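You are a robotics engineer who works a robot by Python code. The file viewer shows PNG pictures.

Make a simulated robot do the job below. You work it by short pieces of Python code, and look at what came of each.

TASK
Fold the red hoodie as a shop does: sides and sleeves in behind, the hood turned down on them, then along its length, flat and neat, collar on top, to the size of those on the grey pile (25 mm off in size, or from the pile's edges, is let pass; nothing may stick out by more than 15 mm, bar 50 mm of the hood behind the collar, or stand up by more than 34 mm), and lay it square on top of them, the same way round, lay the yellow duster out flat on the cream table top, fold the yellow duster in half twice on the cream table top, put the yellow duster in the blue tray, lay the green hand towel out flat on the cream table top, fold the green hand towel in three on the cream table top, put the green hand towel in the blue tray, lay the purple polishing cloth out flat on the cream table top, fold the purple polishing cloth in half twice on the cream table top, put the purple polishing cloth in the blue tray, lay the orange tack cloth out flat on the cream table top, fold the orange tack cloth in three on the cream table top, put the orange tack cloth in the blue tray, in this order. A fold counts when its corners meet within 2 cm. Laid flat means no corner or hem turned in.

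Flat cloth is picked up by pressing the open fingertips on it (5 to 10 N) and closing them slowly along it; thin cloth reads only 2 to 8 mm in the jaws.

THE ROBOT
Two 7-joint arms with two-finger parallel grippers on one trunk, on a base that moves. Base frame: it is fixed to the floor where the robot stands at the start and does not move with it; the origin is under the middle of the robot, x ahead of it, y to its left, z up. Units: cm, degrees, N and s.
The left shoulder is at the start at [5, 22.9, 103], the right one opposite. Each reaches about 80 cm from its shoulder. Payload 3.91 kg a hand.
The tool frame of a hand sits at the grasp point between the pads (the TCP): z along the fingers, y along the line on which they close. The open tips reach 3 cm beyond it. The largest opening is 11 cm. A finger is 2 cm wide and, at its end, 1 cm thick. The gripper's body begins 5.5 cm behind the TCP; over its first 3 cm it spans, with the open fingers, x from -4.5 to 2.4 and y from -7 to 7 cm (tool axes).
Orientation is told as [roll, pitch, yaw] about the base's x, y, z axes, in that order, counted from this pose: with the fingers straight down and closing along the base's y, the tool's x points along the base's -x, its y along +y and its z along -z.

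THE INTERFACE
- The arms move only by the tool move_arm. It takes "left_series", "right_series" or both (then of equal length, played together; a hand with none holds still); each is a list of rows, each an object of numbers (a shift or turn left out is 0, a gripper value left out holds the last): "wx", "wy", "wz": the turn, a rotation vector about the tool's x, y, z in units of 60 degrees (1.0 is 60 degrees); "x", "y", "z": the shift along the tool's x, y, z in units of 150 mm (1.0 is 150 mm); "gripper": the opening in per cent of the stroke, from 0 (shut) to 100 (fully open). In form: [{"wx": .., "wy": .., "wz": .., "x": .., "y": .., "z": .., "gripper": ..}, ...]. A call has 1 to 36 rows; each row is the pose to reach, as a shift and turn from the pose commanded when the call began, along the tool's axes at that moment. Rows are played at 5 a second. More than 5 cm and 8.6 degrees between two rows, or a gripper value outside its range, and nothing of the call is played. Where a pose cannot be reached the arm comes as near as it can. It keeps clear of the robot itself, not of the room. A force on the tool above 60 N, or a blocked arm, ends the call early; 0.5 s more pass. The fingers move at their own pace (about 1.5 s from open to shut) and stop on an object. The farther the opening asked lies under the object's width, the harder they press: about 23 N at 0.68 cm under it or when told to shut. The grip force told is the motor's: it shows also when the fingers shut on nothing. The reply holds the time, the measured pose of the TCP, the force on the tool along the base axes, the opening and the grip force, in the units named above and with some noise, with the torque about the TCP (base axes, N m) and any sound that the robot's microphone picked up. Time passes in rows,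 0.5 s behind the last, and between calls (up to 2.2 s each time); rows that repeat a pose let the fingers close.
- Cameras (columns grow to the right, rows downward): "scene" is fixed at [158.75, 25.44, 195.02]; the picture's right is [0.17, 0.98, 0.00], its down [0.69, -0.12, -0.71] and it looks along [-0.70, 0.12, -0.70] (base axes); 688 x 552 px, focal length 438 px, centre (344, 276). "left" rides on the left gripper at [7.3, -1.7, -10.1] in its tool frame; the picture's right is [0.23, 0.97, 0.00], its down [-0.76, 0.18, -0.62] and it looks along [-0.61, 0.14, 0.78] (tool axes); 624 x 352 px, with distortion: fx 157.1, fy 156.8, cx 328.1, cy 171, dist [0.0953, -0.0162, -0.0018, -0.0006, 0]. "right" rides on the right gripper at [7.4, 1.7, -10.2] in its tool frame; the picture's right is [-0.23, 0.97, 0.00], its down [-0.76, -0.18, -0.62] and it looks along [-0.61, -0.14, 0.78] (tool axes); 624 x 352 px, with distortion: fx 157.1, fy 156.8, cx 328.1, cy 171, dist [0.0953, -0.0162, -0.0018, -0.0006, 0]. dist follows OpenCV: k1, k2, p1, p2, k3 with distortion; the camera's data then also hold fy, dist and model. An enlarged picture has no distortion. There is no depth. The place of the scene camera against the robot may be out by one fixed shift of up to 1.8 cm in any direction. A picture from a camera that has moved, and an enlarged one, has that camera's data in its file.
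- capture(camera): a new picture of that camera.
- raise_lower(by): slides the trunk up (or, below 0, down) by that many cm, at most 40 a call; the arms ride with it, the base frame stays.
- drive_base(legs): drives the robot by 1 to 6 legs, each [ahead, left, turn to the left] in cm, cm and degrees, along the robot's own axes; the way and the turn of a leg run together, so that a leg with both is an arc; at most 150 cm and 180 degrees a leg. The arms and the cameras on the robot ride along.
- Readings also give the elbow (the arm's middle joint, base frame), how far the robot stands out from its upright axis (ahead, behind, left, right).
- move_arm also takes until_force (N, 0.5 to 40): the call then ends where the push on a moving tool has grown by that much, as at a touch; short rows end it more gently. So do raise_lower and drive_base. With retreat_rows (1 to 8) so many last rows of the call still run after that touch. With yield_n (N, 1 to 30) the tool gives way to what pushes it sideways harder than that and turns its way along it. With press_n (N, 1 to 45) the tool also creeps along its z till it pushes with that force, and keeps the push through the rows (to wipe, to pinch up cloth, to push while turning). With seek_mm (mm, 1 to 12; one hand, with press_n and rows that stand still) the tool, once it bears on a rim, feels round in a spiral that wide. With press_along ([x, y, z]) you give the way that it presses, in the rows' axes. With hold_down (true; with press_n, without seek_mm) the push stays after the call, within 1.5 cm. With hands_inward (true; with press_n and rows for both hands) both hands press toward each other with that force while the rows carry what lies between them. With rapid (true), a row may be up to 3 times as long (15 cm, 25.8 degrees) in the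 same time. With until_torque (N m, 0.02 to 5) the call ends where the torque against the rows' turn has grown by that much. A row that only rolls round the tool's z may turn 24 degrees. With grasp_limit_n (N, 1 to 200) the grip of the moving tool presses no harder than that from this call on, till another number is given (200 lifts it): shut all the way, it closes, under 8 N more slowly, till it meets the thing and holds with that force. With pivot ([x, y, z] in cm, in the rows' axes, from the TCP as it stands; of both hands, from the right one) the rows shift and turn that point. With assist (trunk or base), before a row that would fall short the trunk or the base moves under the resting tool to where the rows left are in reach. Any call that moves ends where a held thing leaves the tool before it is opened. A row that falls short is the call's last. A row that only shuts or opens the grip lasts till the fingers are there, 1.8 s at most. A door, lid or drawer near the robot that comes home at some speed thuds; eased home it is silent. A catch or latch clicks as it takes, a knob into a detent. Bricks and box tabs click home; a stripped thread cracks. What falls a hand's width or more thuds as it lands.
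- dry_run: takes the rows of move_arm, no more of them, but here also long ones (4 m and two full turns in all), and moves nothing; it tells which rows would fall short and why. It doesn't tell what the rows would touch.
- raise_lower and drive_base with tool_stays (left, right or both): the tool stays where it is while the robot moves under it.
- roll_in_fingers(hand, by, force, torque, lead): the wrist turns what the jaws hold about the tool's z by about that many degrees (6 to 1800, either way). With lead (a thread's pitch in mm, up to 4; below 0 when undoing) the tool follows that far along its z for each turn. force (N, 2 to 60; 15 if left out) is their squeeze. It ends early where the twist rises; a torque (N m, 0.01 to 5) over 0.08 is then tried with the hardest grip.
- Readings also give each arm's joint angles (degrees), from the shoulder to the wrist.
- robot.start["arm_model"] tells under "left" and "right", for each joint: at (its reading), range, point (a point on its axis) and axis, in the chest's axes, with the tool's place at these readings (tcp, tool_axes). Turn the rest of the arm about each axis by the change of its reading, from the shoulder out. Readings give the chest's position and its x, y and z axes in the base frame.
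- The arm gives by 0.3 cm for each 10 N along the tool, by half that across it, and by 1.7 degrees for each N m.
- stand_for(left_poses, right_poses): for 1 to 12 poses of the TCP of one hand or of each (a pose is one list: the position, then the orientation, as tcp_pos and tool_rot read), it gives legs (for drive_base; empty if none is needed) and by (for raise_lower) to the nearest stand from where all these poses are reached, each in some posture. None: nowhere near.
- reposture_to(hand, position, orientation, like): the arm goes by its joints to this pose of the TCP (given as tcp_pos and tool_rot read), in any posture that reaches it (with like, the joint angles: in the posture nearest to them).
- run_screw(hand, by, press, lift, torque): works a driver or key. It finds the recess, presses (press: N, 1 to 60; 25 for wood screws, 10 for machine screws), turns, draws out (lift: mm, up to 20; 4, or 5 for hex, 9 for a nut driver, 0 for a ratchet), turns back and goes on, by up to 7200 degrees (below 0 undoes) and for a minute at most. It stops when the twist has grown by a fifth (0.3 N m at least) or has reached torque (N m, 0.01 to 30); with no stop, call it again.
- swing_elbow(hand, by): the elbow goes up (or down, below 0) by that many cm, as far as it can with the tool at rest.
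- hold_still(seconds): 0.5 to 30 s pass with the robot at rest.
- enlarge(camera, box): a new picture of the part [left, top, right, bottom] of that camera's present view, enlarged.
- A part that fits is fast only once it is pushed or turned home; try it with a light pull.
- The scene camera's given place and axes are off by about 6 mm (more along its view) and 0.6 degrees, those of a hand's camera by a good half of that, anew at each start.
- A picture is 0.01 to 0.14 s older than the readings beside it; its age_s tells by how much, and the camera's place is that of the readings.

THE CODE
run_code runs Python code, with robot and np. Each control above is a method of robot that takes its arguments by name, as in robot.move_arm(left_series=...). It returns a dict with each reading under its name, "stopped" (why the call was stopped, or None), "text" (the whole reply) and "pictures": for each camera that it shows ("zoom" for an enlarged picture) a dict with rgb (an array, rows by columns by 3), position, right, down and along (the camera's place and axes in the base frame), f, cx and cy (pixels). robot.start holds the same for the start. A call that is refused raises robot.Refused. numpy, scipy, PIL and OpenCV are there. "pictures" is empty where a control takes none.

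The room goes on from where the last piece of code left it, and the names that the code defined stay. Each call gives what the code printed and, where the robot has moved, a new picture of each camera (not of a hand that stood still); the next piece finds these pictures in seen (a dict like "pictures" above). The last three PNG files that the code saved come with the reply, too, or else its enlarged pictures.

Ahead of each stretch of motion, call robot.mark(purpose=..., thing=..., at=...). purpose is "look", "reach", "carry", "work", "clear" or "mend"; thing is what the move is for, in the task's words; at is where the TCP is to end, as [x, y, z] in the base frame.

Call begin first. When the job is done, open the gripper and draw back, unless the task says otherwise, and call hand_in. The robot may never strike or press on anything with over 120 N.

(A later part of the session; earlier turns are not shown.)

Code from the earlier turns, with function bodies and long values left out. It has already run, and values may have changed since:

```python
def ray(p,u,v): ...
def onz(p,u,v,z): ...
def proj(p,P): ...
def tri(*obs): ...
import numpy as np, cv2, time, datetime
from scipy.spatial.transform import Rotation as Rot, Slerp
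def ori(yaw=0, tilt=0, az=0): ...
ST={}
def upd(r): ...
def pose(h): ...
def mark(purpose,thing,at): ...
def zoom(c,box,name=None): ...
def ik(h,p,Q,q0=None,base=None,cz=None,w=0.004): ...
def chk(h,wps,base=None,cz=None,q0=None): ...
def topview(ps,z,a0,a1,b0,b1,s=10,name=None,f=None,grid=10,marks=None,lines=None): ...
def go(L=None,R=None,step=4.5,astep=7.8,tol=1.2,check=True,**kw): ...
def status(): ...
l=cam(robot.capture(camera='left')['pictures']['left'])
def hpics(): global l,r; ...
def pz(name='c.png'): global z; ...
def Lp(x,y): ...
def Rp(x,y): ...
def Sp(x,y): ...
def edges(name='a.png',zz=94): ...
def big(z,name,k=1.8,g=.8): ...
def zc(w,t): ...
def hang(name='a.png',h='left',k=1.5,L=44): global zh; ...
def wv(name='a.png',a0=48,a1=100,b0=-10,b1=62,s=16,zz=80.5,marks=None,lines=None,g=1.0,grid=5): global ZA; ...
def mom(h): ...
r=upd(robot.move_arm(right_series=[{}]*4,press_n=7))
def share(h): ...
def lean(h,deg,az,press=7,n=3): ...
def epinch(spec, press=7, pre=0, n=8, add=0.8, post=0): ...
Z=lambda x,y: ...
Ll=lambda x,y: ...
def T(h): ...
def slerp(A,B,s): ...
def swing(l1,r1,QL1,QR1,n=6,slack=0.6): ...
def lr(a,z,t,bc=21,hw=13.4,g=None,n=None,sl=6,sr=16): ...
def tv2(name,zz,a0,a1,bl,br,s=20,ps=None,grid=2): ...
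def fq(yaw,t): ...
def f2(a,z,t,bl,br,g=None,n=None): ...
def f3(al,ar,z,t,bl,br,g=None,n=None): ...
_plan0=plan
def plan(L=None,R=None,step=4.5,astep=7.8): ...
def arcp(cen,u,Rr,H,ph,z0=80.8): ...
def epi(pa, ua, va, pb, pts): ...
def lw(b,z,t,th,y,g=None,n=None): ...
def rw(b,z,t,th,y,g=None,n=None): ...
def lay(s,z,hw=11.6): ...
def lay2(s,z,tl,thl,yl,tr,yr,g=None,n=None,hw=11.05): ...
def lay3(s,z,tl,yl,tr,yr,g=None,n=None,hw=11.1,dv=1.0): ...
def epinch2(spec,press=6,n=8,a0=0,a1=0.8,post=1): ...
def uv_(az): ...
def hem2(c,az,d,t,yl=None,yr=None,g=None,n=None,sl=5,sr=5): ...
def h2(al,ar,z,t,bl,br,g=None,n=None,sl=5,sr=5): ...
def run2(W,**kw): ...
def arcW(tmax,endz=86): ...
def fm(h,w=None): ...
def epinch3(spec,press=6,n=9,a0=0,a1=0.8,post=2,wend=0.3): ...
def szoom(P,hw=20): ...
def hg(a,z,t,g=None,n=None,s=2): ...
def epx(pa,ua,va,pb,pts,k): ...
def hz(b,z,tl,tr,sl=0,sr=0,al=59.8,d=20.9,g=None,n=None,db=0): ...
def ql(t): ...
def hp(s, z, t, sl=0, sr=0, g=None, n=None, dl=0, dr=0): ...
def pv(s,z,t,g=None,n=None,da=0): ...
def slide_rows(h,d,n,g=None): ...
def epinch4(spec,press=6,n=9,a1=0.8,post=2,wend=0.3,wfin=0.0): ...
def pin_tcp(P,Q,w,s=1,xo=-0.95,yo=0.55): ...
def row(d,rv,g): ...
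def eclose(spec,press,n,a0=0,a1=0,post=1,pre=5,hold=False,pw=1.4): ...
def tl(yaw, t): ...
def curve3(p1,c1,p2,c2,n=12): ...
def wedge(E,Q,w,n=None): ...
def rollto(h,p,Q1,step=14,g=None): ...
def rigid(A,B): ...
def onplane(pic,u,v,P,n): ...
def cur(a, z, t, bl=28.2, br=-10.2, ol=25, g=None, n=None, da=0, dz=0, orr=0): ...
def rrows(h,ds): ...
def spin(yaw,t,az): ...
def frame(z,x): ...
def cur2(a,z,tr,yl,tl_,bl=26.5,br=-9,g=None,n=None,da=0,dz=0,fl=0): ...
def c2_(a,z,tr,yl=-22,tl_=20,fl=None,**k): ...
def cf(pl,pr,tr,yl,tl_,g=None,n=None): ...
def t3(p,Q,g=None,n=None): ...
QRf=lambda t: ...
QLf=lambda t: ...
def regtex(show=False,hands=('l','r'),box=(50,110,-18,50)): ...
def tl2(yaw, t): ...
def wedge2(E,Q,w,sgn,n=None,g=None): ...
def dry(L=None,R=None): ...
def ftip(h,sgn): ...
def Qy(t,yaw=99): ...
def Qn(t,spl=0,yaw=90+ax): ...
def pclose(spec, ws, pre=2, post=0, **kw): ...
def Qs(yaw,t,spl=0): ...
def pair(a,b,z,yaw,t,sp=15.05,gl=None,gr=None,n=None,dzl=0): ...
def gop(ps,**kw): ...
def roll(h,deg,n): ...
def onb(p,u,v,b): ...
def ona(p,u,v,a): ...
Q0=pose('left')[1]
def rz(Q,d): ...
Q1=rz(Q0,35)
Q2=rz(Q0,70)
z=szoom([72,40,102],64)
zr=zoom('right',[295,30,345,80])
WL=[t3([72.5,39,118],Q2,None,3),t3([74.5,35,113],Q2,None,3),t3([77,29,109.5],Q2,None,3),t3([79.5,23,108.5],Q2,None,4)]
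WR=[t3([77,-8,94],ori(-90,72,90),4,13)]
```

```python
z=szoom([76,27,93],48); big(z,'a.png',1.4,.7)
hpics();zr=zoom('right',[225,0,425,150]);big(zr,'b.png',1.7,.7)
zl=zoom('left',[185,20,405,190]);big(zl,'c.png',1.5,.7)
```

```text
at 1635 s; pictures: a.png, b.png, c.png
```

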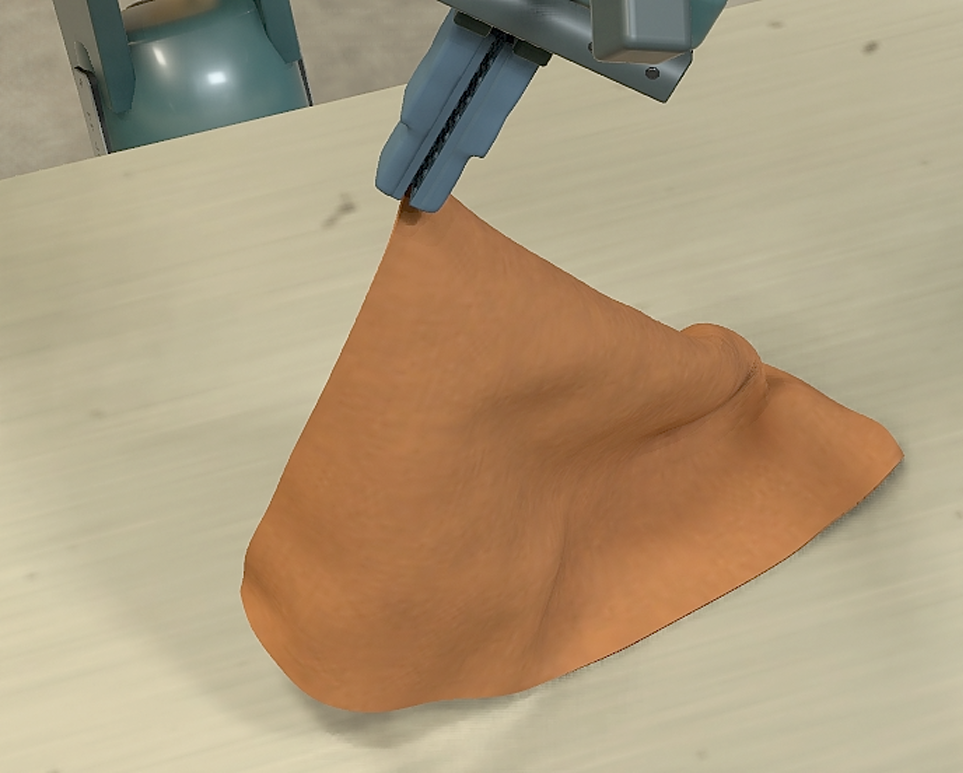

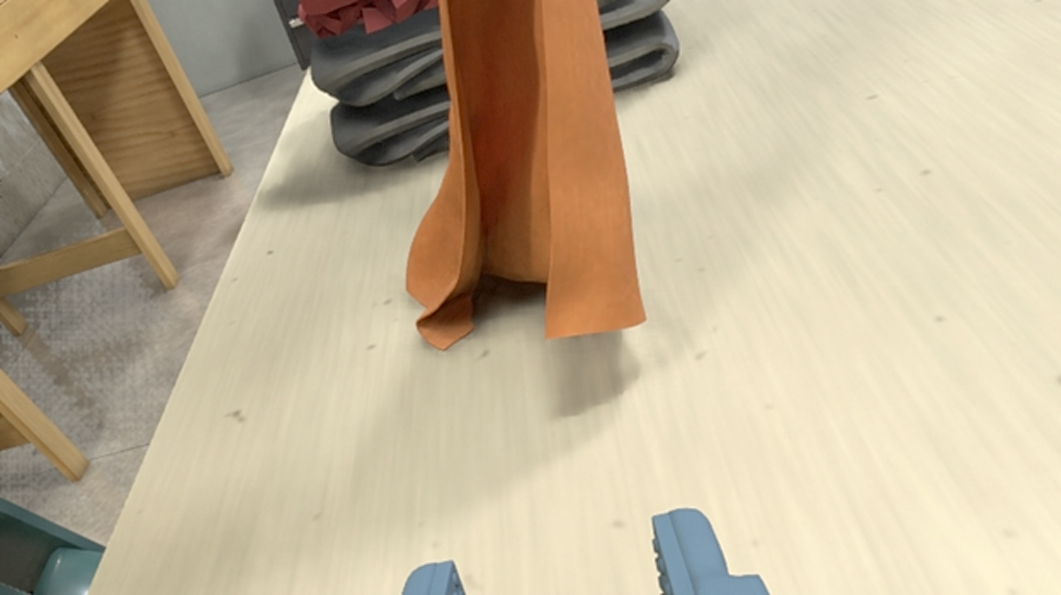

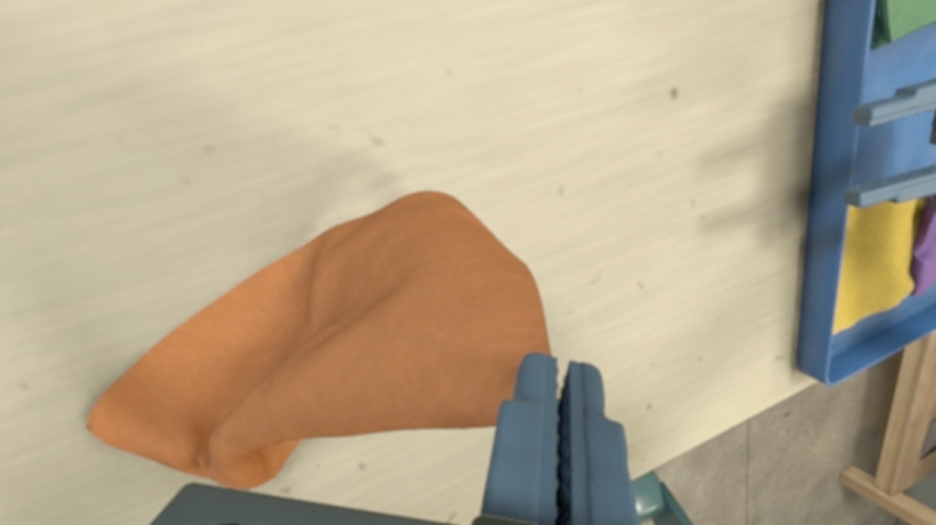

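```python
print('B',tri((z,241/1.4,592/1.4),(zr,546/1.7,338/1.7)))
print('B?',tri((z,247/1.4,552/1.4),(zr,546/1.7,338/1.7)))
print('B-left',tri((zl,530/1.5,268/1.5),(zr,546/1.7,338/1.7)),tri((zl,550/1.5,350/1.5),(zr,546/1.7,338/1.7)))
print('F',tri((z,310/1.4,700/1.4),(zr,646/1.7,321/1.7)),tri((zl,432/1.5,191/1.5),(zr,646/1.7,321/1.7)))
zs=szoom([79,19,85],12);big(zs,'a.png',1.3,.7)
for b in (16,18,20,22,24): print(b,onb(zr,546/1.7,338/1.7,b).round(1),onb(zr,646/1.7,321/1.7,b).round(1),onb(zr,548/1.7,200/1.7,b).round(1))
```

```text
B (array([76.99462353, 16.43693434, 85.88881454]), [0.13, 0.13])
B? (array([76.42686733, 16.80660787, 86.29747231]), [0.91, 0.91])
B-left (array([76.45059249, 15.11568012, 86.77275138]), [0.74, 0.74]) (array([73.98875293, 15.51657957, 88.0527104 ]), [3.53, 3.53])
F (array([82.22199932, 17.62276243, 84.88162948]), [0.26, 0.26]) (array([82.01213424, 19.15889968, 83.90835465]), [0.56, 0.56])
16 [77.1 16.  86. ] [82.3 16.  85.6] [78.5 16.  92.1]
18 [77.  18.  84.9] [82.5 18.  84.5] [78.5 18.  91.3]
20 [76.9 20.  83.8] [82.7 20.  83.3] [78.5 20.  90.5]
22 [76.8 22.  82.7] [82.9 22.  82.2] [78.5 22.  89.8]
24 [76.7 24.  81.6] [83.1 24.  81. ] [78.5 24.  89. ]
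at 1635 s; pictures: a.png
```

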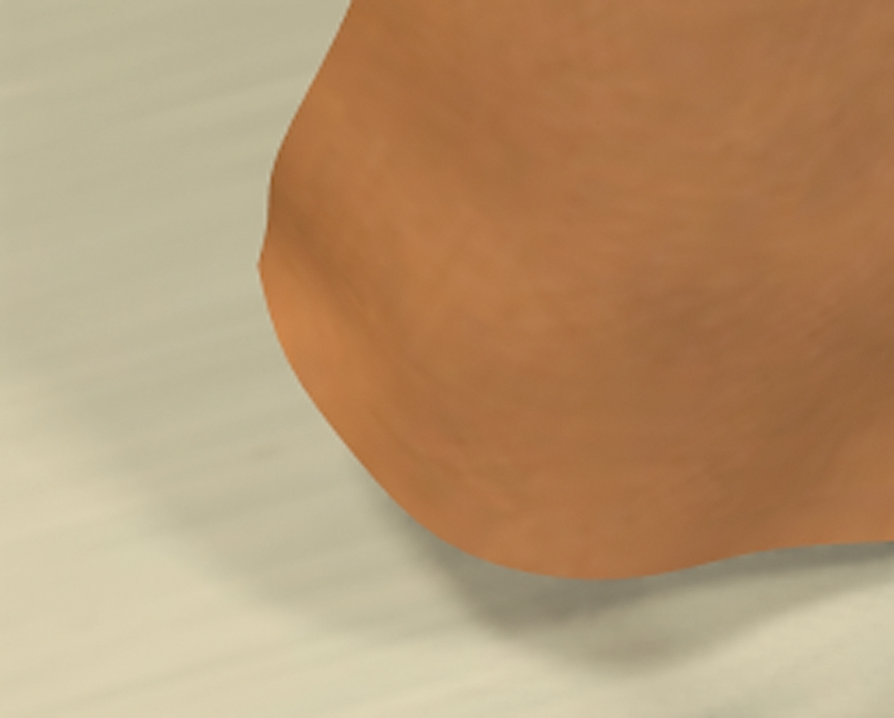

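```python
Bc=np.array([76.9,16.3,86.0])
Qg=ori(-145,80,35)
def grabpose(C,Q,back=0,g=4.5,n=None): return (C-Q@np.array([-0.9,0,0.8])-back*Q[:,2],Q,g,n)
mark('reach','orange tack cloth',list(grabpose(Bc,Qg)[0]))
WR=[t3([70,3,91],ori(-120,75,60),4.5,5),grabpose(Bc,Qg,6.0,4.5,5)]
chk('right',WR+[grabpose(Bc,Qg)]);print(dry(None,WR))
go(R=WR);status()
zr=zoom('right',[245,30,425,180]);big(zr,'b.png',1.7,.7)
zs=szoom([76,16,86],16);big(zs,'a.png',1.3,.7)
print(np.array(proj(zr,Bc))*1.7,np.array(proj(zs,Bc))*1.3)
```

```text
r [69.  0. 92.] [  40   68  -74  120  -12    5 -112] err 0.0 elbow [ 42. -38. 106.]
r [72. 13. 88.] [  23   34  -66  114  -35  -34 -108] err 0.0 elbow [ 44. -25.  92.]
r [76. 16. 87.] [  28   25  -67  102  -33  -31 -108] err 0.0 elbow [ 47. -21.  92.]
every row is in reach
L tip [ 79.4  23.1 109. ] z [-0.01 -0.47 -0.88] y [-0.42 -0.8   0.43] w 0.2 F [-0.3 -0.4 -0.1] q [106, 37, -94, 82, -58, 78, 19]
R tip [73.6 13.7 87.5] z [ 0.81  0.56 -0.18] y [ 0.57 -0.82  0.  ] w 4.47 F [ 0.5 -0.4  1.3] q [11, 28, -52, 114, -26, -28, -128]
base [27.4 13.2 -0.1] chest 116.73 t 1637.6 | 15:49
[506.98409893 408.41816016] [498.60958389 415.35426291]
at 1638 s; pictures: scene, right, b.png, a.png
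```

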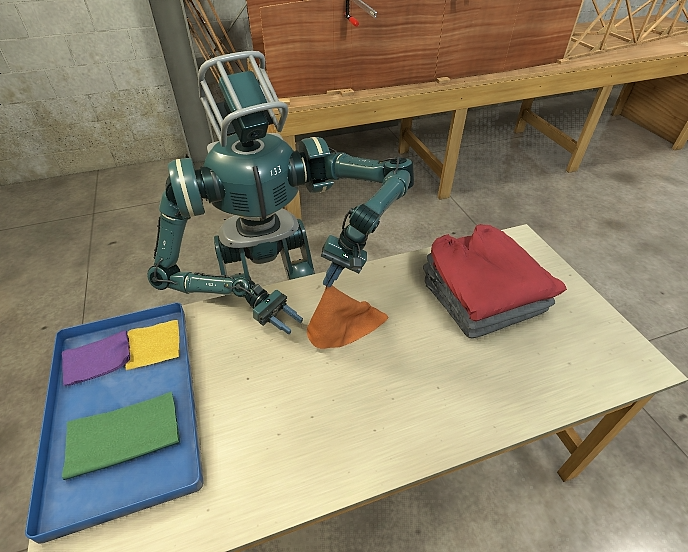

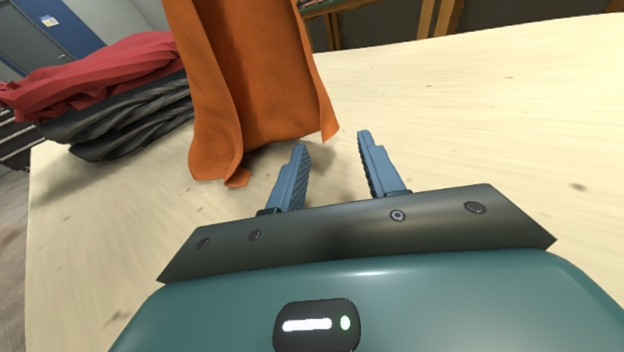

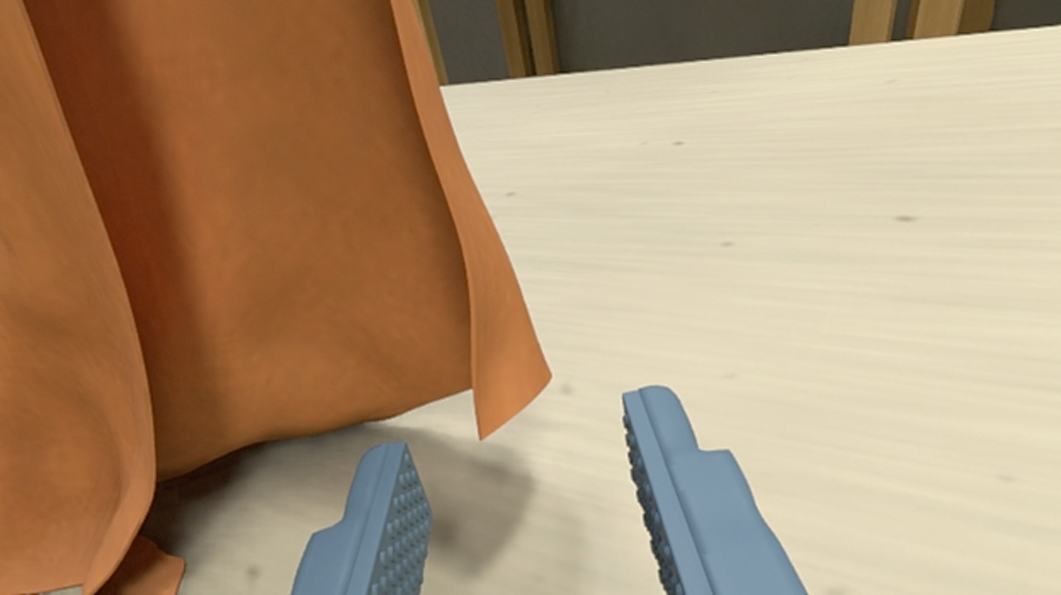

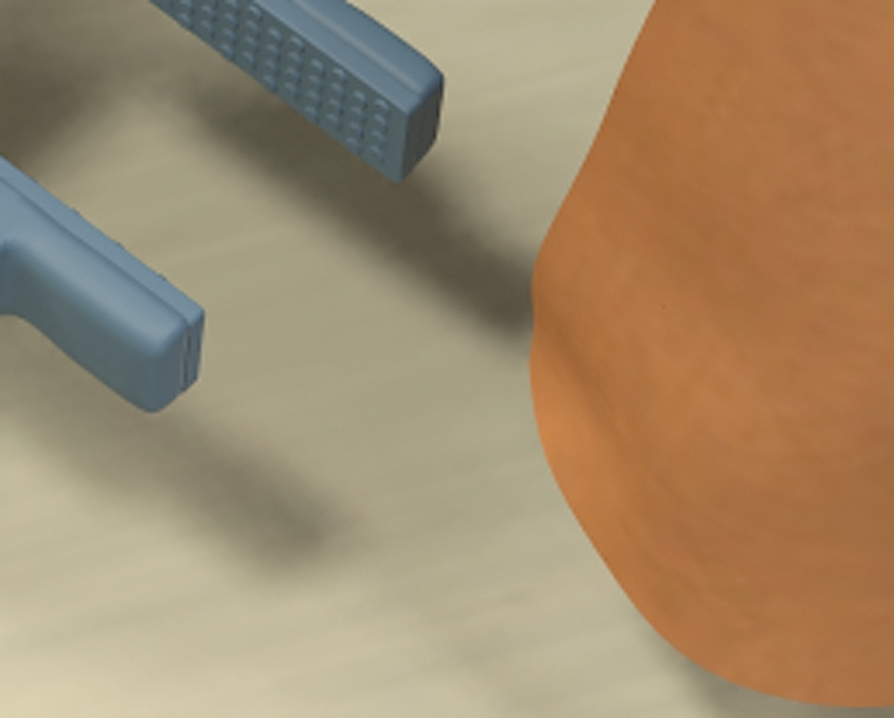

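```python
q,e,pts=ik('right',*pose('right'),ST['right_joint angles']);print(np.round(pts,1),ST['right_elbow'])
zr_old=None
o,d=ray(zr,481/1.7,440/1.7)
for zz in(86.4,86,85.6,85.2,84.8): print(zz,onz(zr,481/1.7,440/1.7,zz).round(2),onz(zr,551/1.7,377/1.7,zz).round(2))
print(tri((zr,481/1.7,440/1.7),(zs,531/1.3,375/1.3)))
print(tri((zr,551/1.7,377/1.7),(zs,660/1.3,635/1.3)))
for t in(80,70,62,55):
    Qg=ori(-145,t,35);chk('right',[grabpose(Bc,Qg)])
```

```text
[[ 32.6  -3.3 116.7]
 [ 32.6  -9.7 116.7]
 [ 34.1 -14.1 108.7]
 [ 39.1 -23.   89.4]
 [ 45.2 -15.3  88.8]
 [ 56.2   1.6  91.4]
 [ 60.7   4.7  90.4]] [42.2, -15.99, 89.31]
86.4 [75.13 15.91 86.4 ] [78.06 15.44 86.4 ]
86 [75.5  16.28 86.  ] [78.54 15.79 86.  ]
85.6 [75.87 16.64 85.6 ] [79.02 16.14 85.6 ]
85.2 [76.24 17.01 85.2 ] [79.5  16.49 85.2 ]
84.8 [76.61 17.38 84.8 ] [79.98 16.84 84.8 ]
(array([76.00389683, 16.93032503, 85.46010825]), [0.13, 0.13])
(array([80.53800885, 17.50534496, 84.35835631]), [0.24, 0.24])
r [76. 16. 87.] [  18   20  -54  102  -24  -25 -129] err 0.0 elbow [ 43. -19.  89.]
r [77. 16. 87.] [  26   22  -59  105   -8  -38 -136] err 0.0 elbow [ 46. -20.  91.]
r [77. 16. 87.] [  31   21  -60  105    3  -48 -141] err 0.0 elbow [ 48. -19.  92.]
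r [77. 16. 87.] [  33   20  -59  105   11  -56 -146] err 0.0 elbow [ 50. -19.  92.]
at 1638 s; pictures: none, as the robot has not moved
```

```python
r_=upd(robot.swing_elbow(hand='right',by=10));print(r_['stopped']);status()
Bc=np.array([76.0,16.9,85.5]);Qg=ori(-149,71,31)
WR=[grabpose(Bc,Qg,2.5,4.0,2),grabpose(Bc,Qg,0,3.2,3)]
chk('right',WR)
go(R=WR);status()
zr=zoom('right',[265,70,405,190]);big(zr,'b.png',1.5,.7)
zs=szoom([76,16,86],10);big(zs,'a.png',1.2,.7)
```

```text
None
L tip [ 79.4  23.1 109. ] z [-0.01 -0.47 -0.88] y [-0.42 -0.8   0.43] w 0.2 F [0.2 0.3 0.4] q [106, 37, -94, 82, -58, 78, 19]
R tip [73.6 13.7 87.5] z [ 0.81  0.56 -0.18] y [ 0.57 -0.82  0.  ] w 4.47 F [ 0.2 -0.3 -0.2] q [47, 37, -95, 114, -42, -48, -83]
base [27.4 13.2 -0.2] chest 116.89 t 1639.3 | 15:49
r [74. 15. 87.] [ 53  29 -96 110 -23 -54 -92] err 0.0 elbow [ 55. -23. 100.]
r [76. 17. 87.] [ 53  26 -95 105 -22 -52 -91] err 0.0 elbow [ 55. -21. 100.]
L tip [ 79.4  23.1 109. ] z [-0.01 -0.47 -0.88] y [-0.42 -0.8   0.43] w 0.2 F [ 0.2  1.6 -0.7] q [106, 37, -94, 82, -58, 78, 19]
R tip [77.7 18.1 85.7] z [ 0.81  0.49 -0.32] y [ 0.52 -0.85 -0.  ] w 3.15 F [-1.1  0.2  0.6] q [53, 26, -95, 104, -23, -51, -91]
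base [27.4 13.2 -0.1] chest 116.9 t 1640.7 | 15:49
at 1641 s; pictures: scene, right, b.png, a.png
```

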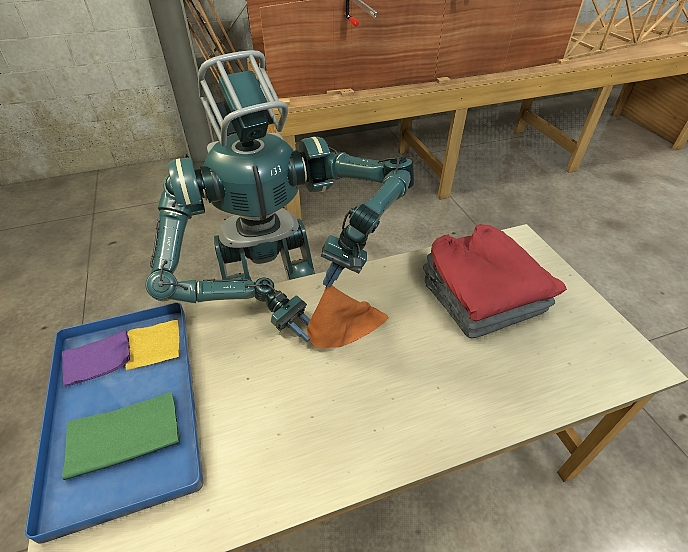

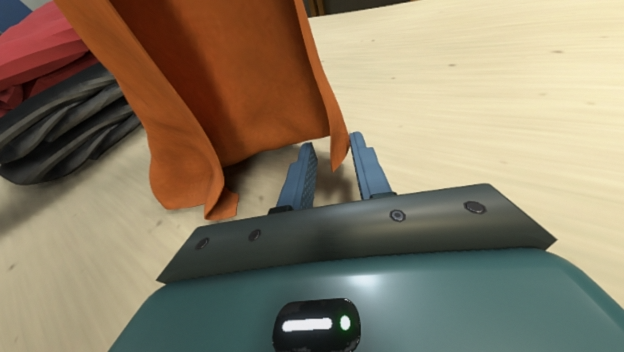

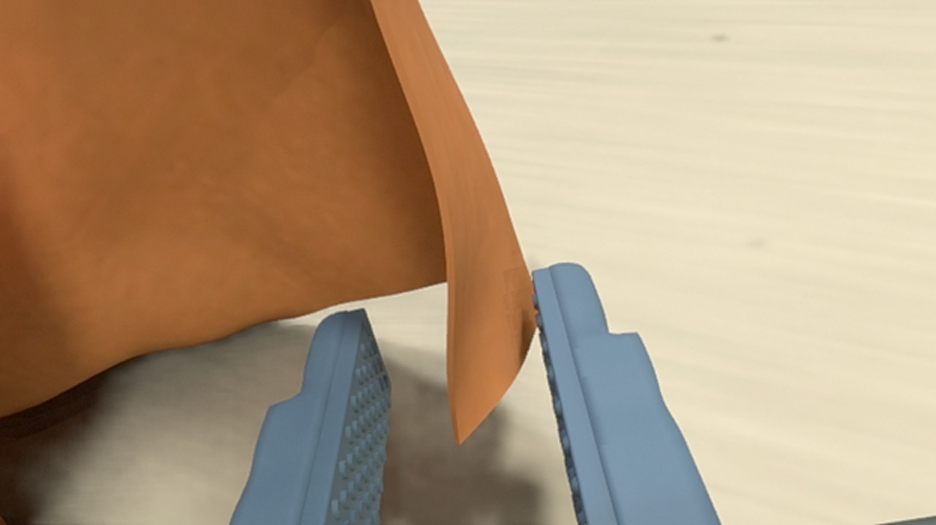

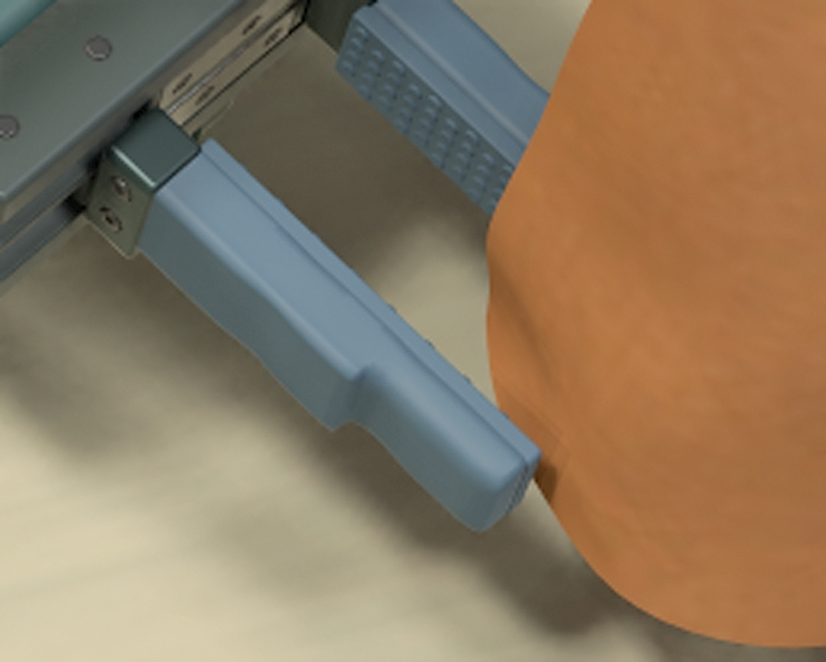

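```python
p,Q=pose('right')
print(np.array(proj(zr,Bc))*1.5,(Q.T@(Bc-p)).round(2))
for yy in(-0.3,0,0.3): print((Q.T@(onplane(zr,459/1.5,445/1.5,p+yy*Q[:,1],Q[:,1])-p)).round(2))
for xx in(-1.5,-0.9,0): print((Q.T@(onplane(zr,459/1.5,445/1.5,p+xx*Q[:,0],Q[:,0])-p)).round(2))
go(R=[(p+0.35*Q[:,1],Q,1.8,1),(p+0.5*Q[:,1],Q,0,4)]);status()
zr=zoom('right',[285,90,385,180]);big(zr,'b.png',1.5,.7)
zs=szoom([76,16,86],10);big(zs,'a.png',1.2,.7)
```

```text
[465.40211111 420.72058857] [-0.87  0.13  0.66]
[-2.42 -0.3   1.88]
[-0.8  -0.   -0.15]
[ 0.82  0.3  -2.18]
[-1.5  -0.13  0.73]
[-0.9  -0.02 -0.02]
[ 0.    0.15 -1.16]
L tip [ 79.4  23.1 109. ] z [-0.01 -0.47 -0.88] y [-0.42 -0.8   0.43] w 0.2 F [ 0.2 -0.1 -0.2] q [106, 37, -94, 82, -58, 78, 19]
R tip [77.7 17.7 85.7] z [ 0.81  0.49 -0.33] y [ 0.52 -0.85  0.  ] w 0.2 F [-0.3 -0.3  0. ] q [54, 26, -95, 104, -22, -51, -91]
base [27.4 13.2 -0.1] chest 116.9 t 1642.6 | 15:50
at 1643 s; pictures: scene, right, b.png, a.png
```

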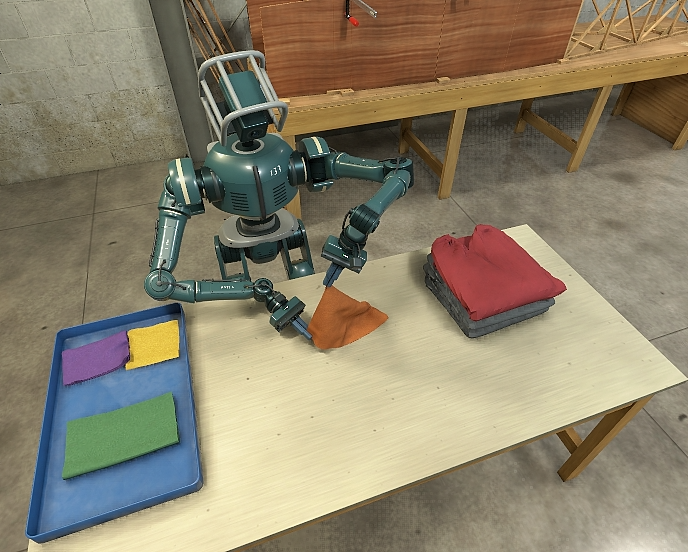

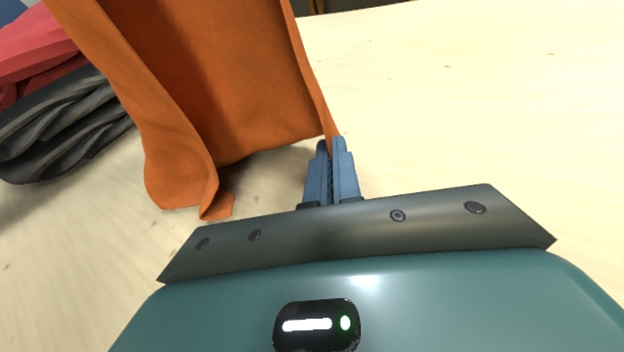

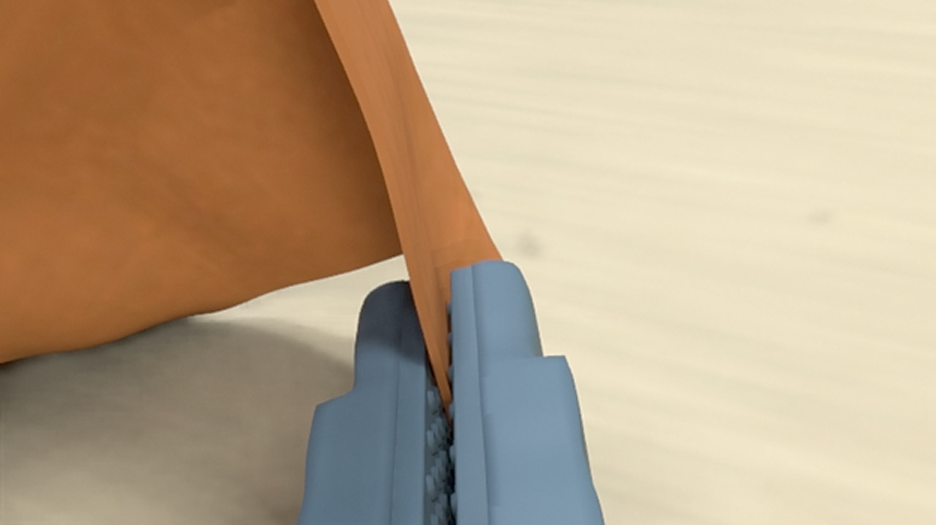

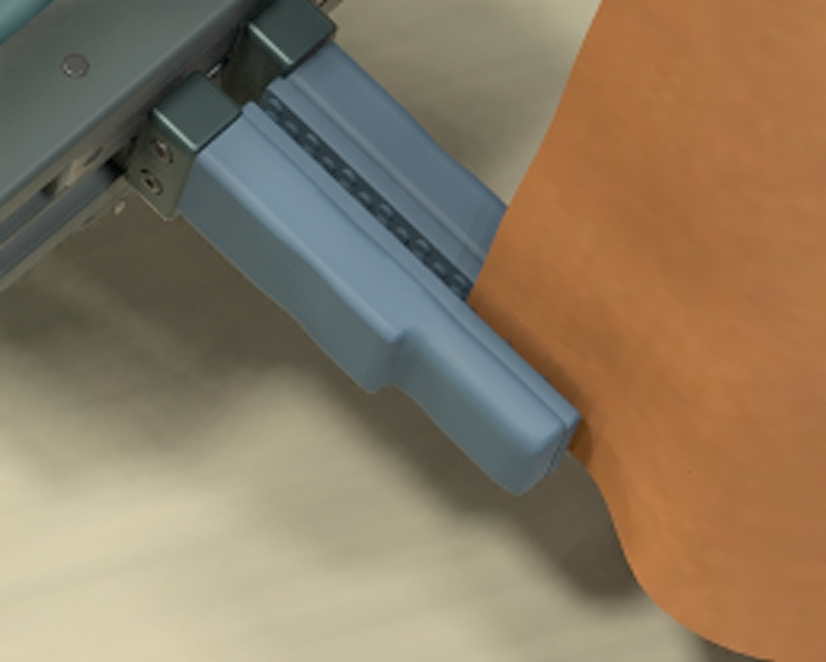

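```python
from scipy.spatial.transform import Slerp
def sl(Qa,Qb,s): return Slerp([0,1],Rot.from_matrix([Qa,Qb]))(s).as_matrix()
def ttip(h):
    p,Q=pose(h);return p+3*Q[:,2]
tL,tR=ttip('left'),ttip('right');QL0=pose('left')[1];QR0=pose('right')[1]
QLf=ori(90,20,-90);QRf=ori(-90,20,90)
mid0=(tL+tR)/2;d0=(tL-tR);L0=np.linalg.norm(d0);d0/=L0;print(L0)
mid1=np.array([77,15,124.]);d1=np.array([0,1.,0])
WL=[];WR=[]
ang=np.arccos(d0@d1)
for s in np.linspace(0,1,9)[1:]:
    e=s**0.85
    d=(np.sin((1-e)*ang)*d0+np.sin(e*ang)*d1)/np.sin(ang);m=mid0+(mid1-mid0)*s**1.1;Ls=L0+(22.6-L0)*min(1,s*3)
    WL.append(t3(m+d*Ls/2,sl(QL0,QLf,min(1,s*1.3)),None,2));WR.append(t3(m-d*Ls/2,sl(QR0,QRf,s),None,2))
mark('work','orange tack cloth',[77,4,127])
chk('left',WL);chk('right',WR);print(dry(WL,WR))
```

```text
23.53858490538456
l [ 79.  26. 113.] [107  39 -93  82 -58  82   9] err 0.0 elbow [ 57.  54. 124.]
l [ 79.  27. 115.] [108  39 -91  80 -58  86  -2] err 0.0 elbow [ 57.  54. 125.]
l [ 79.  28. 117.] [110  38 -89  79 -59  90 -12] err 0.0 elbow [ 57.  54. 126.]
l [ 78.  28. 119.] [111  38 -88  78 -59  93 -22] err 0.0 elbow [ 57.  53. 126.]
l [ 78.  28. 121.] [113  37 -86  76 -59  97 -31] err 0.0 elbow [ 57.  53. 127.]
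l [ 78.  28. 123.] [114  35 -84  75 -60  99 -40] err 0.0 elbow [ 57.  52. 128.]
l [ 77.  28. 125.] [116  34 -84  72 -59 101 -41] err 0.0 elbow [ 57.  52. 129.]
l [ 77.  27. 127.] [118  32 -83  70 -59 103 -41] err 0.0 elbow [ 57.  51. 130.]
r [76. 13. 91.] [  67   35 -100  113   -4  -45 -101] err 0.0 elbow [ 57. -26. 106.]
r [76. 11. 95.] [  84   40 -107  118   17  -38 -112] err 0.0 elbow [ 57. -28. 114.]
r [ 76.   9. 100.] [ 106   41 -118  118   45  -28 -128] err 0.0 elbow [ 56. -29. 123.]
r [ 76.   7. 105.] [ 110   45 -111  115   85  -34 -168] err 0.0 elbow [ 55. -30. 124.]
r [ 77.   5. 111.] [ 112   44 -102  116   90  -49 -169] err 4.6 elbow [ 55. -30. 125.]
r [ 77.   4. 116.] [  94   38  -66  112   90  -82 -169] err 8.8 elbow [ 58. -27. 119.]
r [ 77.   3. 121.] [  86   24  -40  104   93 -112 -169] err 11.7 elbow [ 61. -21. 116.]
r [ 77.   3. 127.] [  96   24  -45   98  104 -112 -169] err 14.7 elbow [ 61. -21. 121.]
Traceback (most recent call last):
  File "code662", line 16, in <module>
    chk('left',WL);chk('right',WR);print(dry(WL,WR))
                                         ~~~^^^^^^^
  File "code597", line 2, in dry
    out=plan(L,R);a={}
  File "code240", line 6, in plan
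    return _plan0(L,R,step,astep)
TypeError: 'numpy.float64' object is not callable
at 1643 s; pictures: none, as the robot has not moved
```

```python
import dis
ins=list(dis.get_instructions(_plan0))
for i,x in enumerate(ins):
    if x.argval=='ang': print([(y.opname,y.argval) for y in ins[i-3:i+9]])
def ang(Qa,Qb): return float(np.degrees(np.linalg.norm(Rot.from_matrix(Qa.T@Qb).as_rotvec())))
th=np.arccos(d0@d1)
QRs=[ori(-128,74,52),ori(-108,74,72),ori(-92,70,88),ori(-90,58,90),ori(-90,46,90),ori(-90,36,90),ori(-90,27,90),QRf]
WL=[];WR=[]
for s_,Qr_ in zip(np.linspace(0,1,9)[1:],QRs):
    e_=s_**1.0
    d_=(np.sin((1-e_)*th)*d0+np.sin(e_*th)*d1)/np.sin(th);m_=mid0+(mid1-mid0)*s_**1.1;Ls=L0+(22.6-L0)*min(1,s_*3)
    WL.append(t3(m_+d_*Ls/2,sl(QL0,QLf,min(1,s_*1.3))));WR.append(t3(m_-d_*Ls/2,Qr_))
chk('right',WR);print(dry(WL,WR),len(plan(WL,WR)['left']))
```

```text
[('LOAD_GLOBAL', 'np'), ('LOAD_ATTR', 'ceil'), ('PUSH_NULL', None), ('LOAD_GLOBAL', 'ang'), ('LOAD_FAST_LOAD_FAST', ('cur', 'h')), ('BINARY_SUBSCR', None), ('LOAD_CONST', 1), ('BINARY_SUBSCR', None), ('LOAD_FAST', 'Q'), ('CALL', 2), ('LOAD_FAST', 'astep'), ('BINARY_OP', 11)]
r [76. 13. 90.] [ 59  39 -94 106 -25 -19 -90] err 0.0 elbow [ 54. -28. 104.]
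r [77. 10. 94.] [ 68  45 -93  99 -23  14 -90] err 0.0 elbow [ 54. -30. 108.]
r [78.  8. 99.] [ 79  44 -95  90 -25  39 -86] err 0.0 elbow [ 56. -30. 112.]
r [ 78.   7. 104.] [  96   44 -103   93  -33   46  -69] err 0.0 elbow [ 56. -30. 119.]
r [ 77.   5. 110.] [ 110   42 -107   92  -39   55  -56] err 0.0 elbow [ 56. -29. 125.]
r [ 77.   4. 115.] [ 120   38 -109   87  -40   66  -49] err 0.0 elbow [ 55. -27. 129.]
r [ 77.   3. 121.] [ 127   32 -109   79  -40   79  -47] err 0.0 elbow [ 55. -25. 133.]
r [ 77.   3. 127.] [ 133   25 -109   68  -40   91  -47] err 0.0 elbow [ 54. -21. 136.]
every row is in reach 19
at 1643 s; pictures: scene
```

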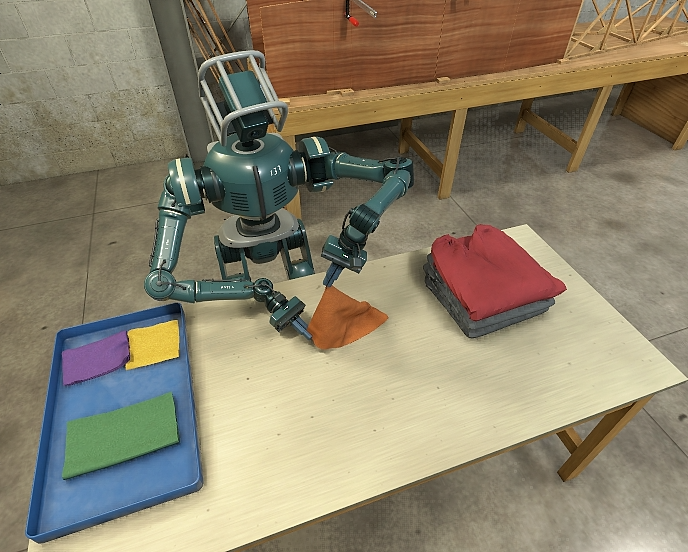

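```python
go(L=WL,R=WR);status()
```

```text
L tip [ 77.   26.6 124.7] z [-0.01 -0.34 -0.94] y [-1.   -0.    0.01] w 0.21 F [-0.6 -1.6 -0.5] q [118, 31, -83, 68, -59, 104, -41]
R tip [ 77.    3.7 124.6] z [ 0.    0.35 -0.94] y [ 1. -0.  0.] w 0.2 F [ 0.7  1.5 -1.2] q [132, 26, -108, 68, -41, 92, -46]
base [27.4 13.2 -0.1] chest 116.84 t 1646.9 | 15:51
at 1647 s; pictures: scene, right, left
```

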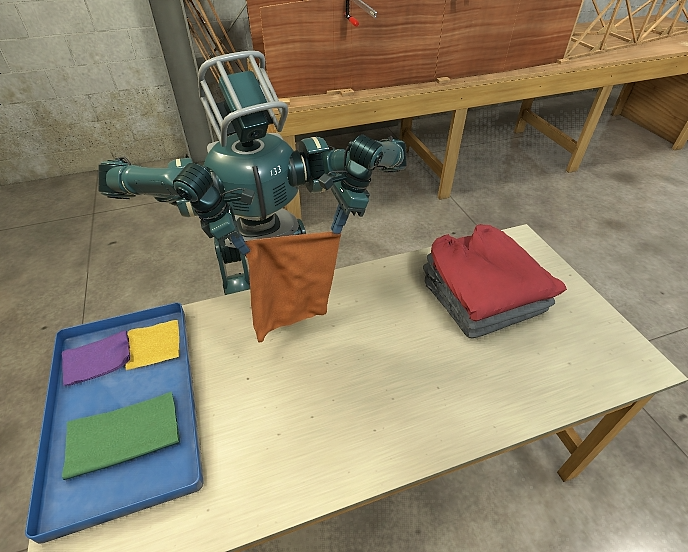

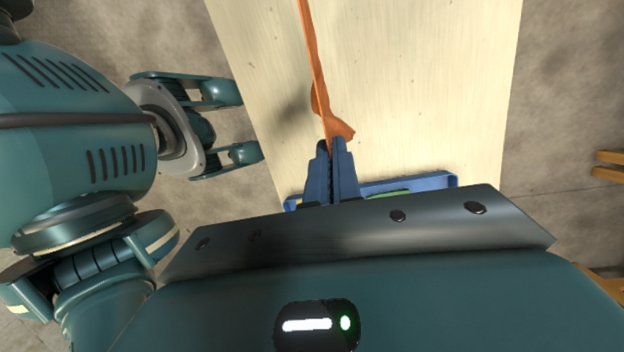

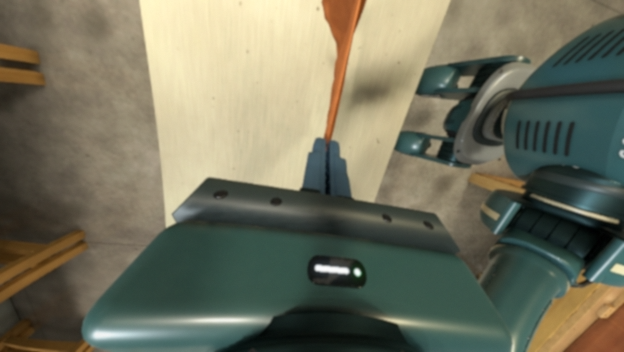

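```python
z=szoom([77,15,105],70); big(z,'a.png',1.5,.7)
hpics();zr=zoom('right',[195,0,475,190]);big(zr,'b.png',1.5,.7)
zl=zoom('left',[185,0,465,190]);big(zl,'c.png',1.5,.7)
```

```text
at 1650 s; pictures: a.png, b.png, c.png
```

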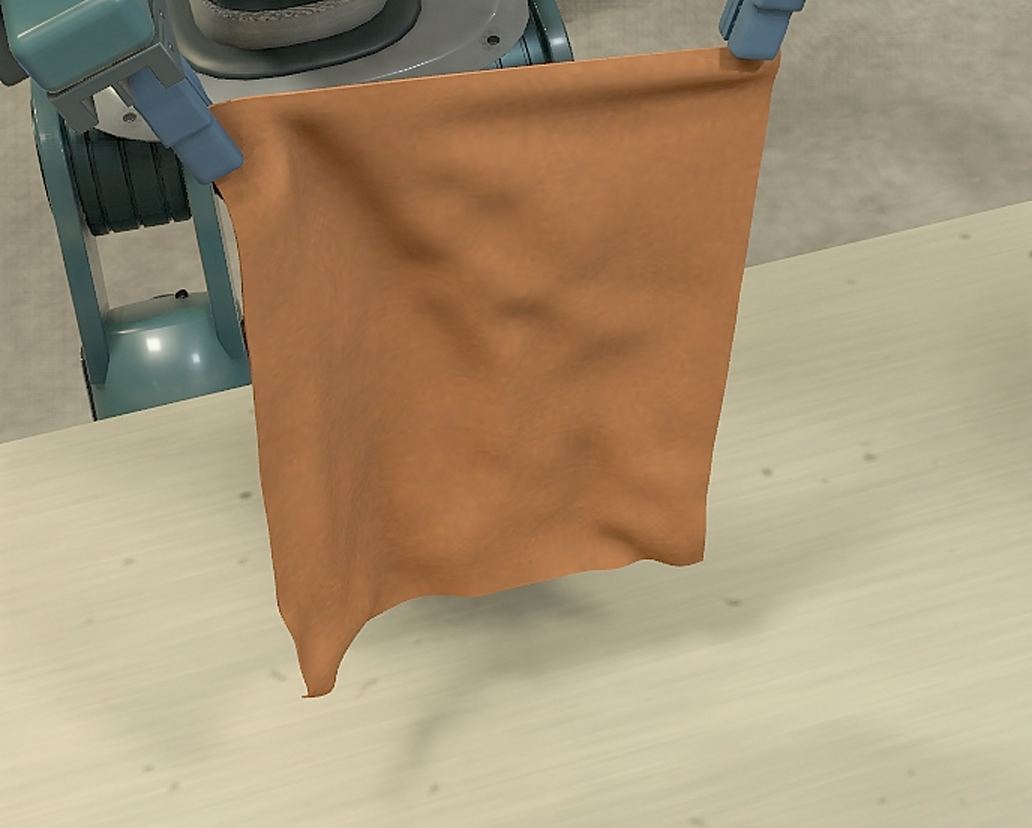

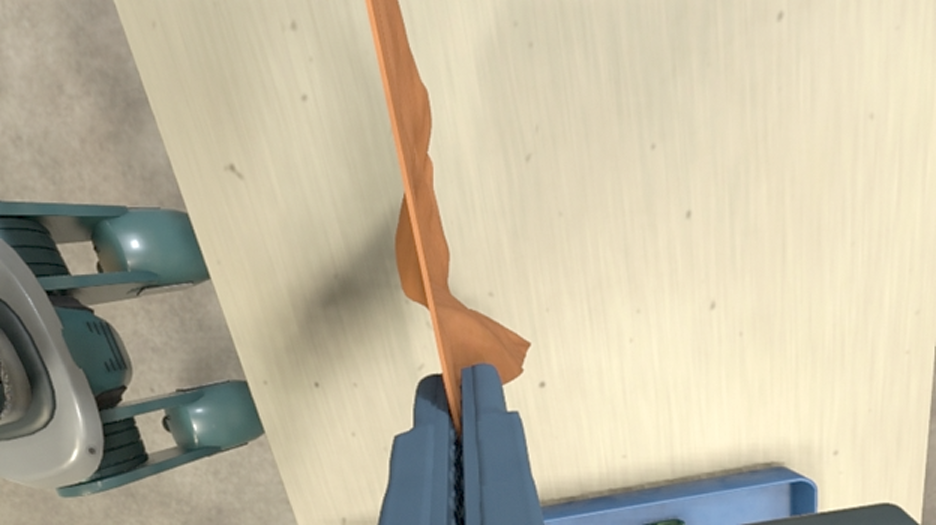

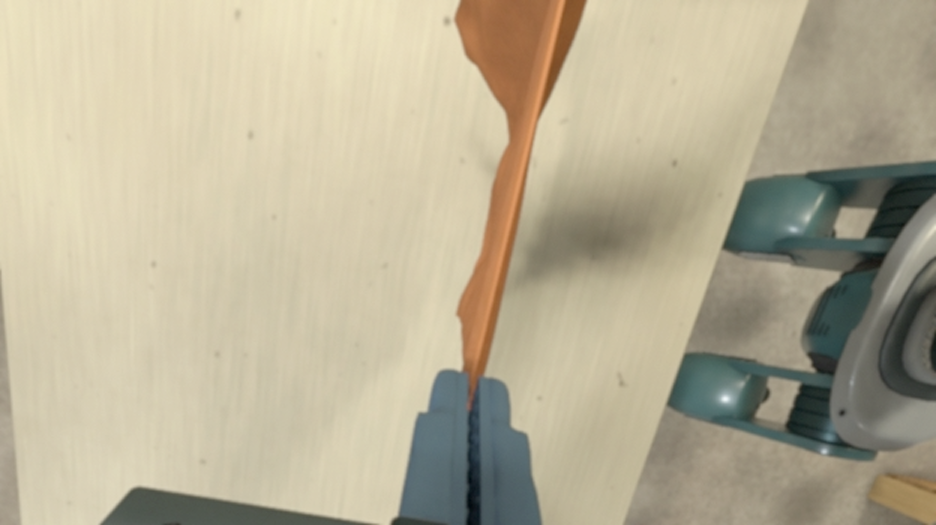

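```python
for u_,v_ in((703,561),(560,579),(450,597),(780,60),(211,105),(500,68)): print(ona(z,u_/1.5,v_/1.5,77.3).round(1))
print('D',tri((z,303/1.5,697/1.5),(zr,523/1.5,372/1.5)))
def Qh(h,t,spl):
    # closing along a, camera inward; t>0 fingers point to +a; spl: fingers point inward
    Q=ori(90 if h=='left' else -90,0,0)
    Q=Rot.from_rotvec([np.radians(-spl if h=='left' else spl),0,0]).as_matrix()@Q
    return Rot.from_rotvec([0,np.radians(-t),0]).as_matrix()@Q
print(Qh('left',20,20).round(2),Qh('right',20,20).round(2))
BC=15.1;SP=22.6
def two(a,zz,t,spl=0,g=None,n=None,sp=None,bc=None,dr=1.6):
    sp=SP if sp is None else sp;bc=BC if bc is None else bc
    Ql_,Qr_=Qh('left',t,spl),Qh('right',t,spl)
    return t3([a,bc+sp/2,zz],Ql_,g,n),t3(np.array([a,bc-sp/2,zz])+DR,Qr_,g,n)
DR=np.zeros(3)
path=[(86,122,18,15),(93,118,30,10),(93,116,30,10),(89,114,28,8),(84.5,111.8,25,6),(79,108,22,4),(73,102.5,20,2),(67,96.5,18,0),(61,90.3,14,0),(57,85.3,9,0),(54.5,82,5,0)]
ps=[two(*p_) for p_ in path]
chk('left',[p_[0] for p_ in ps]);chk('right',[p_[1] for p_ in ps]);print(dry([p_[0] for p_ in ps],[p_[1] for p_ in ps]))
```

```text
[77.3 23.8 91.2]
[77.3 16.2 92.7]
[77.3 10.5 93.5]
[ 77.3  28.1 123.5]
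[ 77.3   3.9 127.6]
[ 77.3  15.8 126.3]
D (array([80.88308668,  1.20528471, 93.73370269]), [1.1, 1.1])
[[-0.12 -0.94  0.32]
 [-0.94  0.   -0.34]
 [ 0.32 -0.34 -0.88]] [[-0.12  0.94  0.32]
 [ 0.94  0.    0.34]
 [ 0.32  0.34 -0.88]]
l [ 85.  27. 125.] [117  28 -87  66 -74  90 -51] err 0.0 elbow [ 58.  49. 130.]
l [ 92.  27. 121.] [113  26 -92  65 -86  77 -52] err 0.0 elbow [ 59.  48. 128.]
l [ 92.  27. 119.] [111  27 -92  67 -87  75 -50] err 0.0 elbow [ 59.  48. 127.]
l [ 88.  27. 117.] [112  31 -94  80 -88  76 -42] err 0.0 elbow [ 58.  51. 127.]
l [ 83.  27. 115.] [113  35 -95  91 -89  79 -35] err 0.0 elbow [ 57.  52. 127.]
l [ 78.  27. 111.] [112  39 -97 104 -90  80 -25] err 0.0 elbow [ 56.  54. 126.]
l [ 72.  27. 105.] [ 110   42 -100  119  -95   79  -13] err 0.0 elbow [ 56.  56. 125.]
l [66. 26. 99.] [ 105   43 -105  130 -103   79   -1] err 0.0 elbow [ 56.  56. 123.]
l [60. 26. 93.] [  97   42 -110  138 -112   78    9] err 0.0 elbow [ 57.  55. 119.]
l [57. 26. 88.] [  90   41 -115  139 -119   76   14] err 0.0 elbow [ 57.  55. 116.]
l [54. 26. 85.] [  85   40 -118  138 -122   74   15] err 0.0 elbow [ 58.  54. 114.]
r [ 85.   3. 125.] [ 130   21 -111   64  -54   78  -53] err 0.0 elbow [ 56. -19. 135.]
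r [ 92.   3. 121.] [ 125   17 -116   62  -65   64  -52] err 0.0 elbow [ 58. -17. 133.]
r [ 92.   3. 119.] [ 124   18 -117   65  -66   62  -51] err 0.0 elbow [ 58. -18. 133.]
r [ 88.   3. 117.] [ 128   21 -120   77  -68   61  -42] err 0.0 elbow [ 56. -19. 134.]
r [ 83.   3. 115.] [ 131   24 -122   88  -69   61  -35] err 0.0 elbow [ 55. -21. 135.]
r [ 78.   4. 111.] [ 134   25 -125  102  -72   59  -25] err 0.0 elbow [ 54. -22. 136.]
r [ 72.   4. 105.] [ 134   25 -128  116  -79   55  -11] err 0.0 elbow [ 54. -22. 136.]
r [66.  4. 99.] [ 131   22 -131  127  -90   52    7] err 0.0 elbow [ 55. -20. 135.]
r [60.  4. 93.] [ 123   19 -133  135 -103   51   24] err 0.0 elbow [ 58. -18. 132.]
r [57.  4. 88.] [ 114   16 -135  135 -111   51   31] err 0.0 elbow [ 61. -17. 128.]
r [54.  4. 85.] [ 107   14 -137  134 -115   51   34] err 0.0 elbow [ 62. -16. 124.]
every row is in reach
at 1650 s; pictures: scene
```

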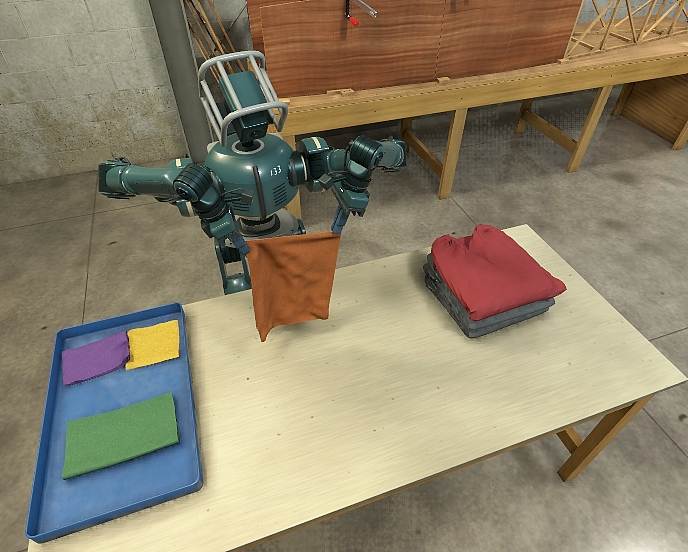

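```python
def two2(a,zz,t,spl,th_,g=None,n=None,sp=23.35):
    global DR
    DR=2.8*np.array([np.sin(np.radians(th_)),0,-np.cos(np.radians(th_))])+np.array([0,2.8*np.sin(np.radians(spl)),0])
    return two(a,zz,t,spl,g,n,sp)
path=[(85,121,18,14,0,4),(90.5,116,28,8,0,4),(91,114,28,8,0,2),(91,113.4,28,8,0,3),(87,111.5,27,6,0,2),(82.5,109.2,25,4,3,2),(77.5,105.5,22,2,5,2),(72,100.3,20,0,8,3),(66.5,95,18,0,10,3),(61,89.5,14,0,15,3),(57,85,9,0,35,3),(54.6,81.7,5,0,80,3)]
ps=[two2(*p_[:5],n=p_[5]) for p_ in path]
mark('work','orange tack cloth',[57,3.5,84])
gop(ps);status()
wv('a.png',48,96,-4,34,s=20,zz=80.3,grid=2,g=0.8)
hpics();topview([l,r],80.3,48,96,-4,34,s=20,name='b.png',grid=2);
```

```text
L tip [54.8 26.8 82. ] z [ 0.09 -0.01 -1.  ] y [-1.    0.   -0.09] w 0.24 F [-0.9 -3.   1.4] q [85, 40, -119, 137, -123, 72, 13]
R tip [57.2  3.3 81.6] z [ 0.09 -0.   -1.  ] y [ 1.   -0.    0.09] w 0.2 F [-0.5  2.5 -1.3] q [97, 25, -129, 129, -115, 60, 20]
base [27.4 13.2 -0.1] chest 116.93 t 1656.8 | 15:52
at 1657 s; pictures: scene, right, left, a.png, b.png
```

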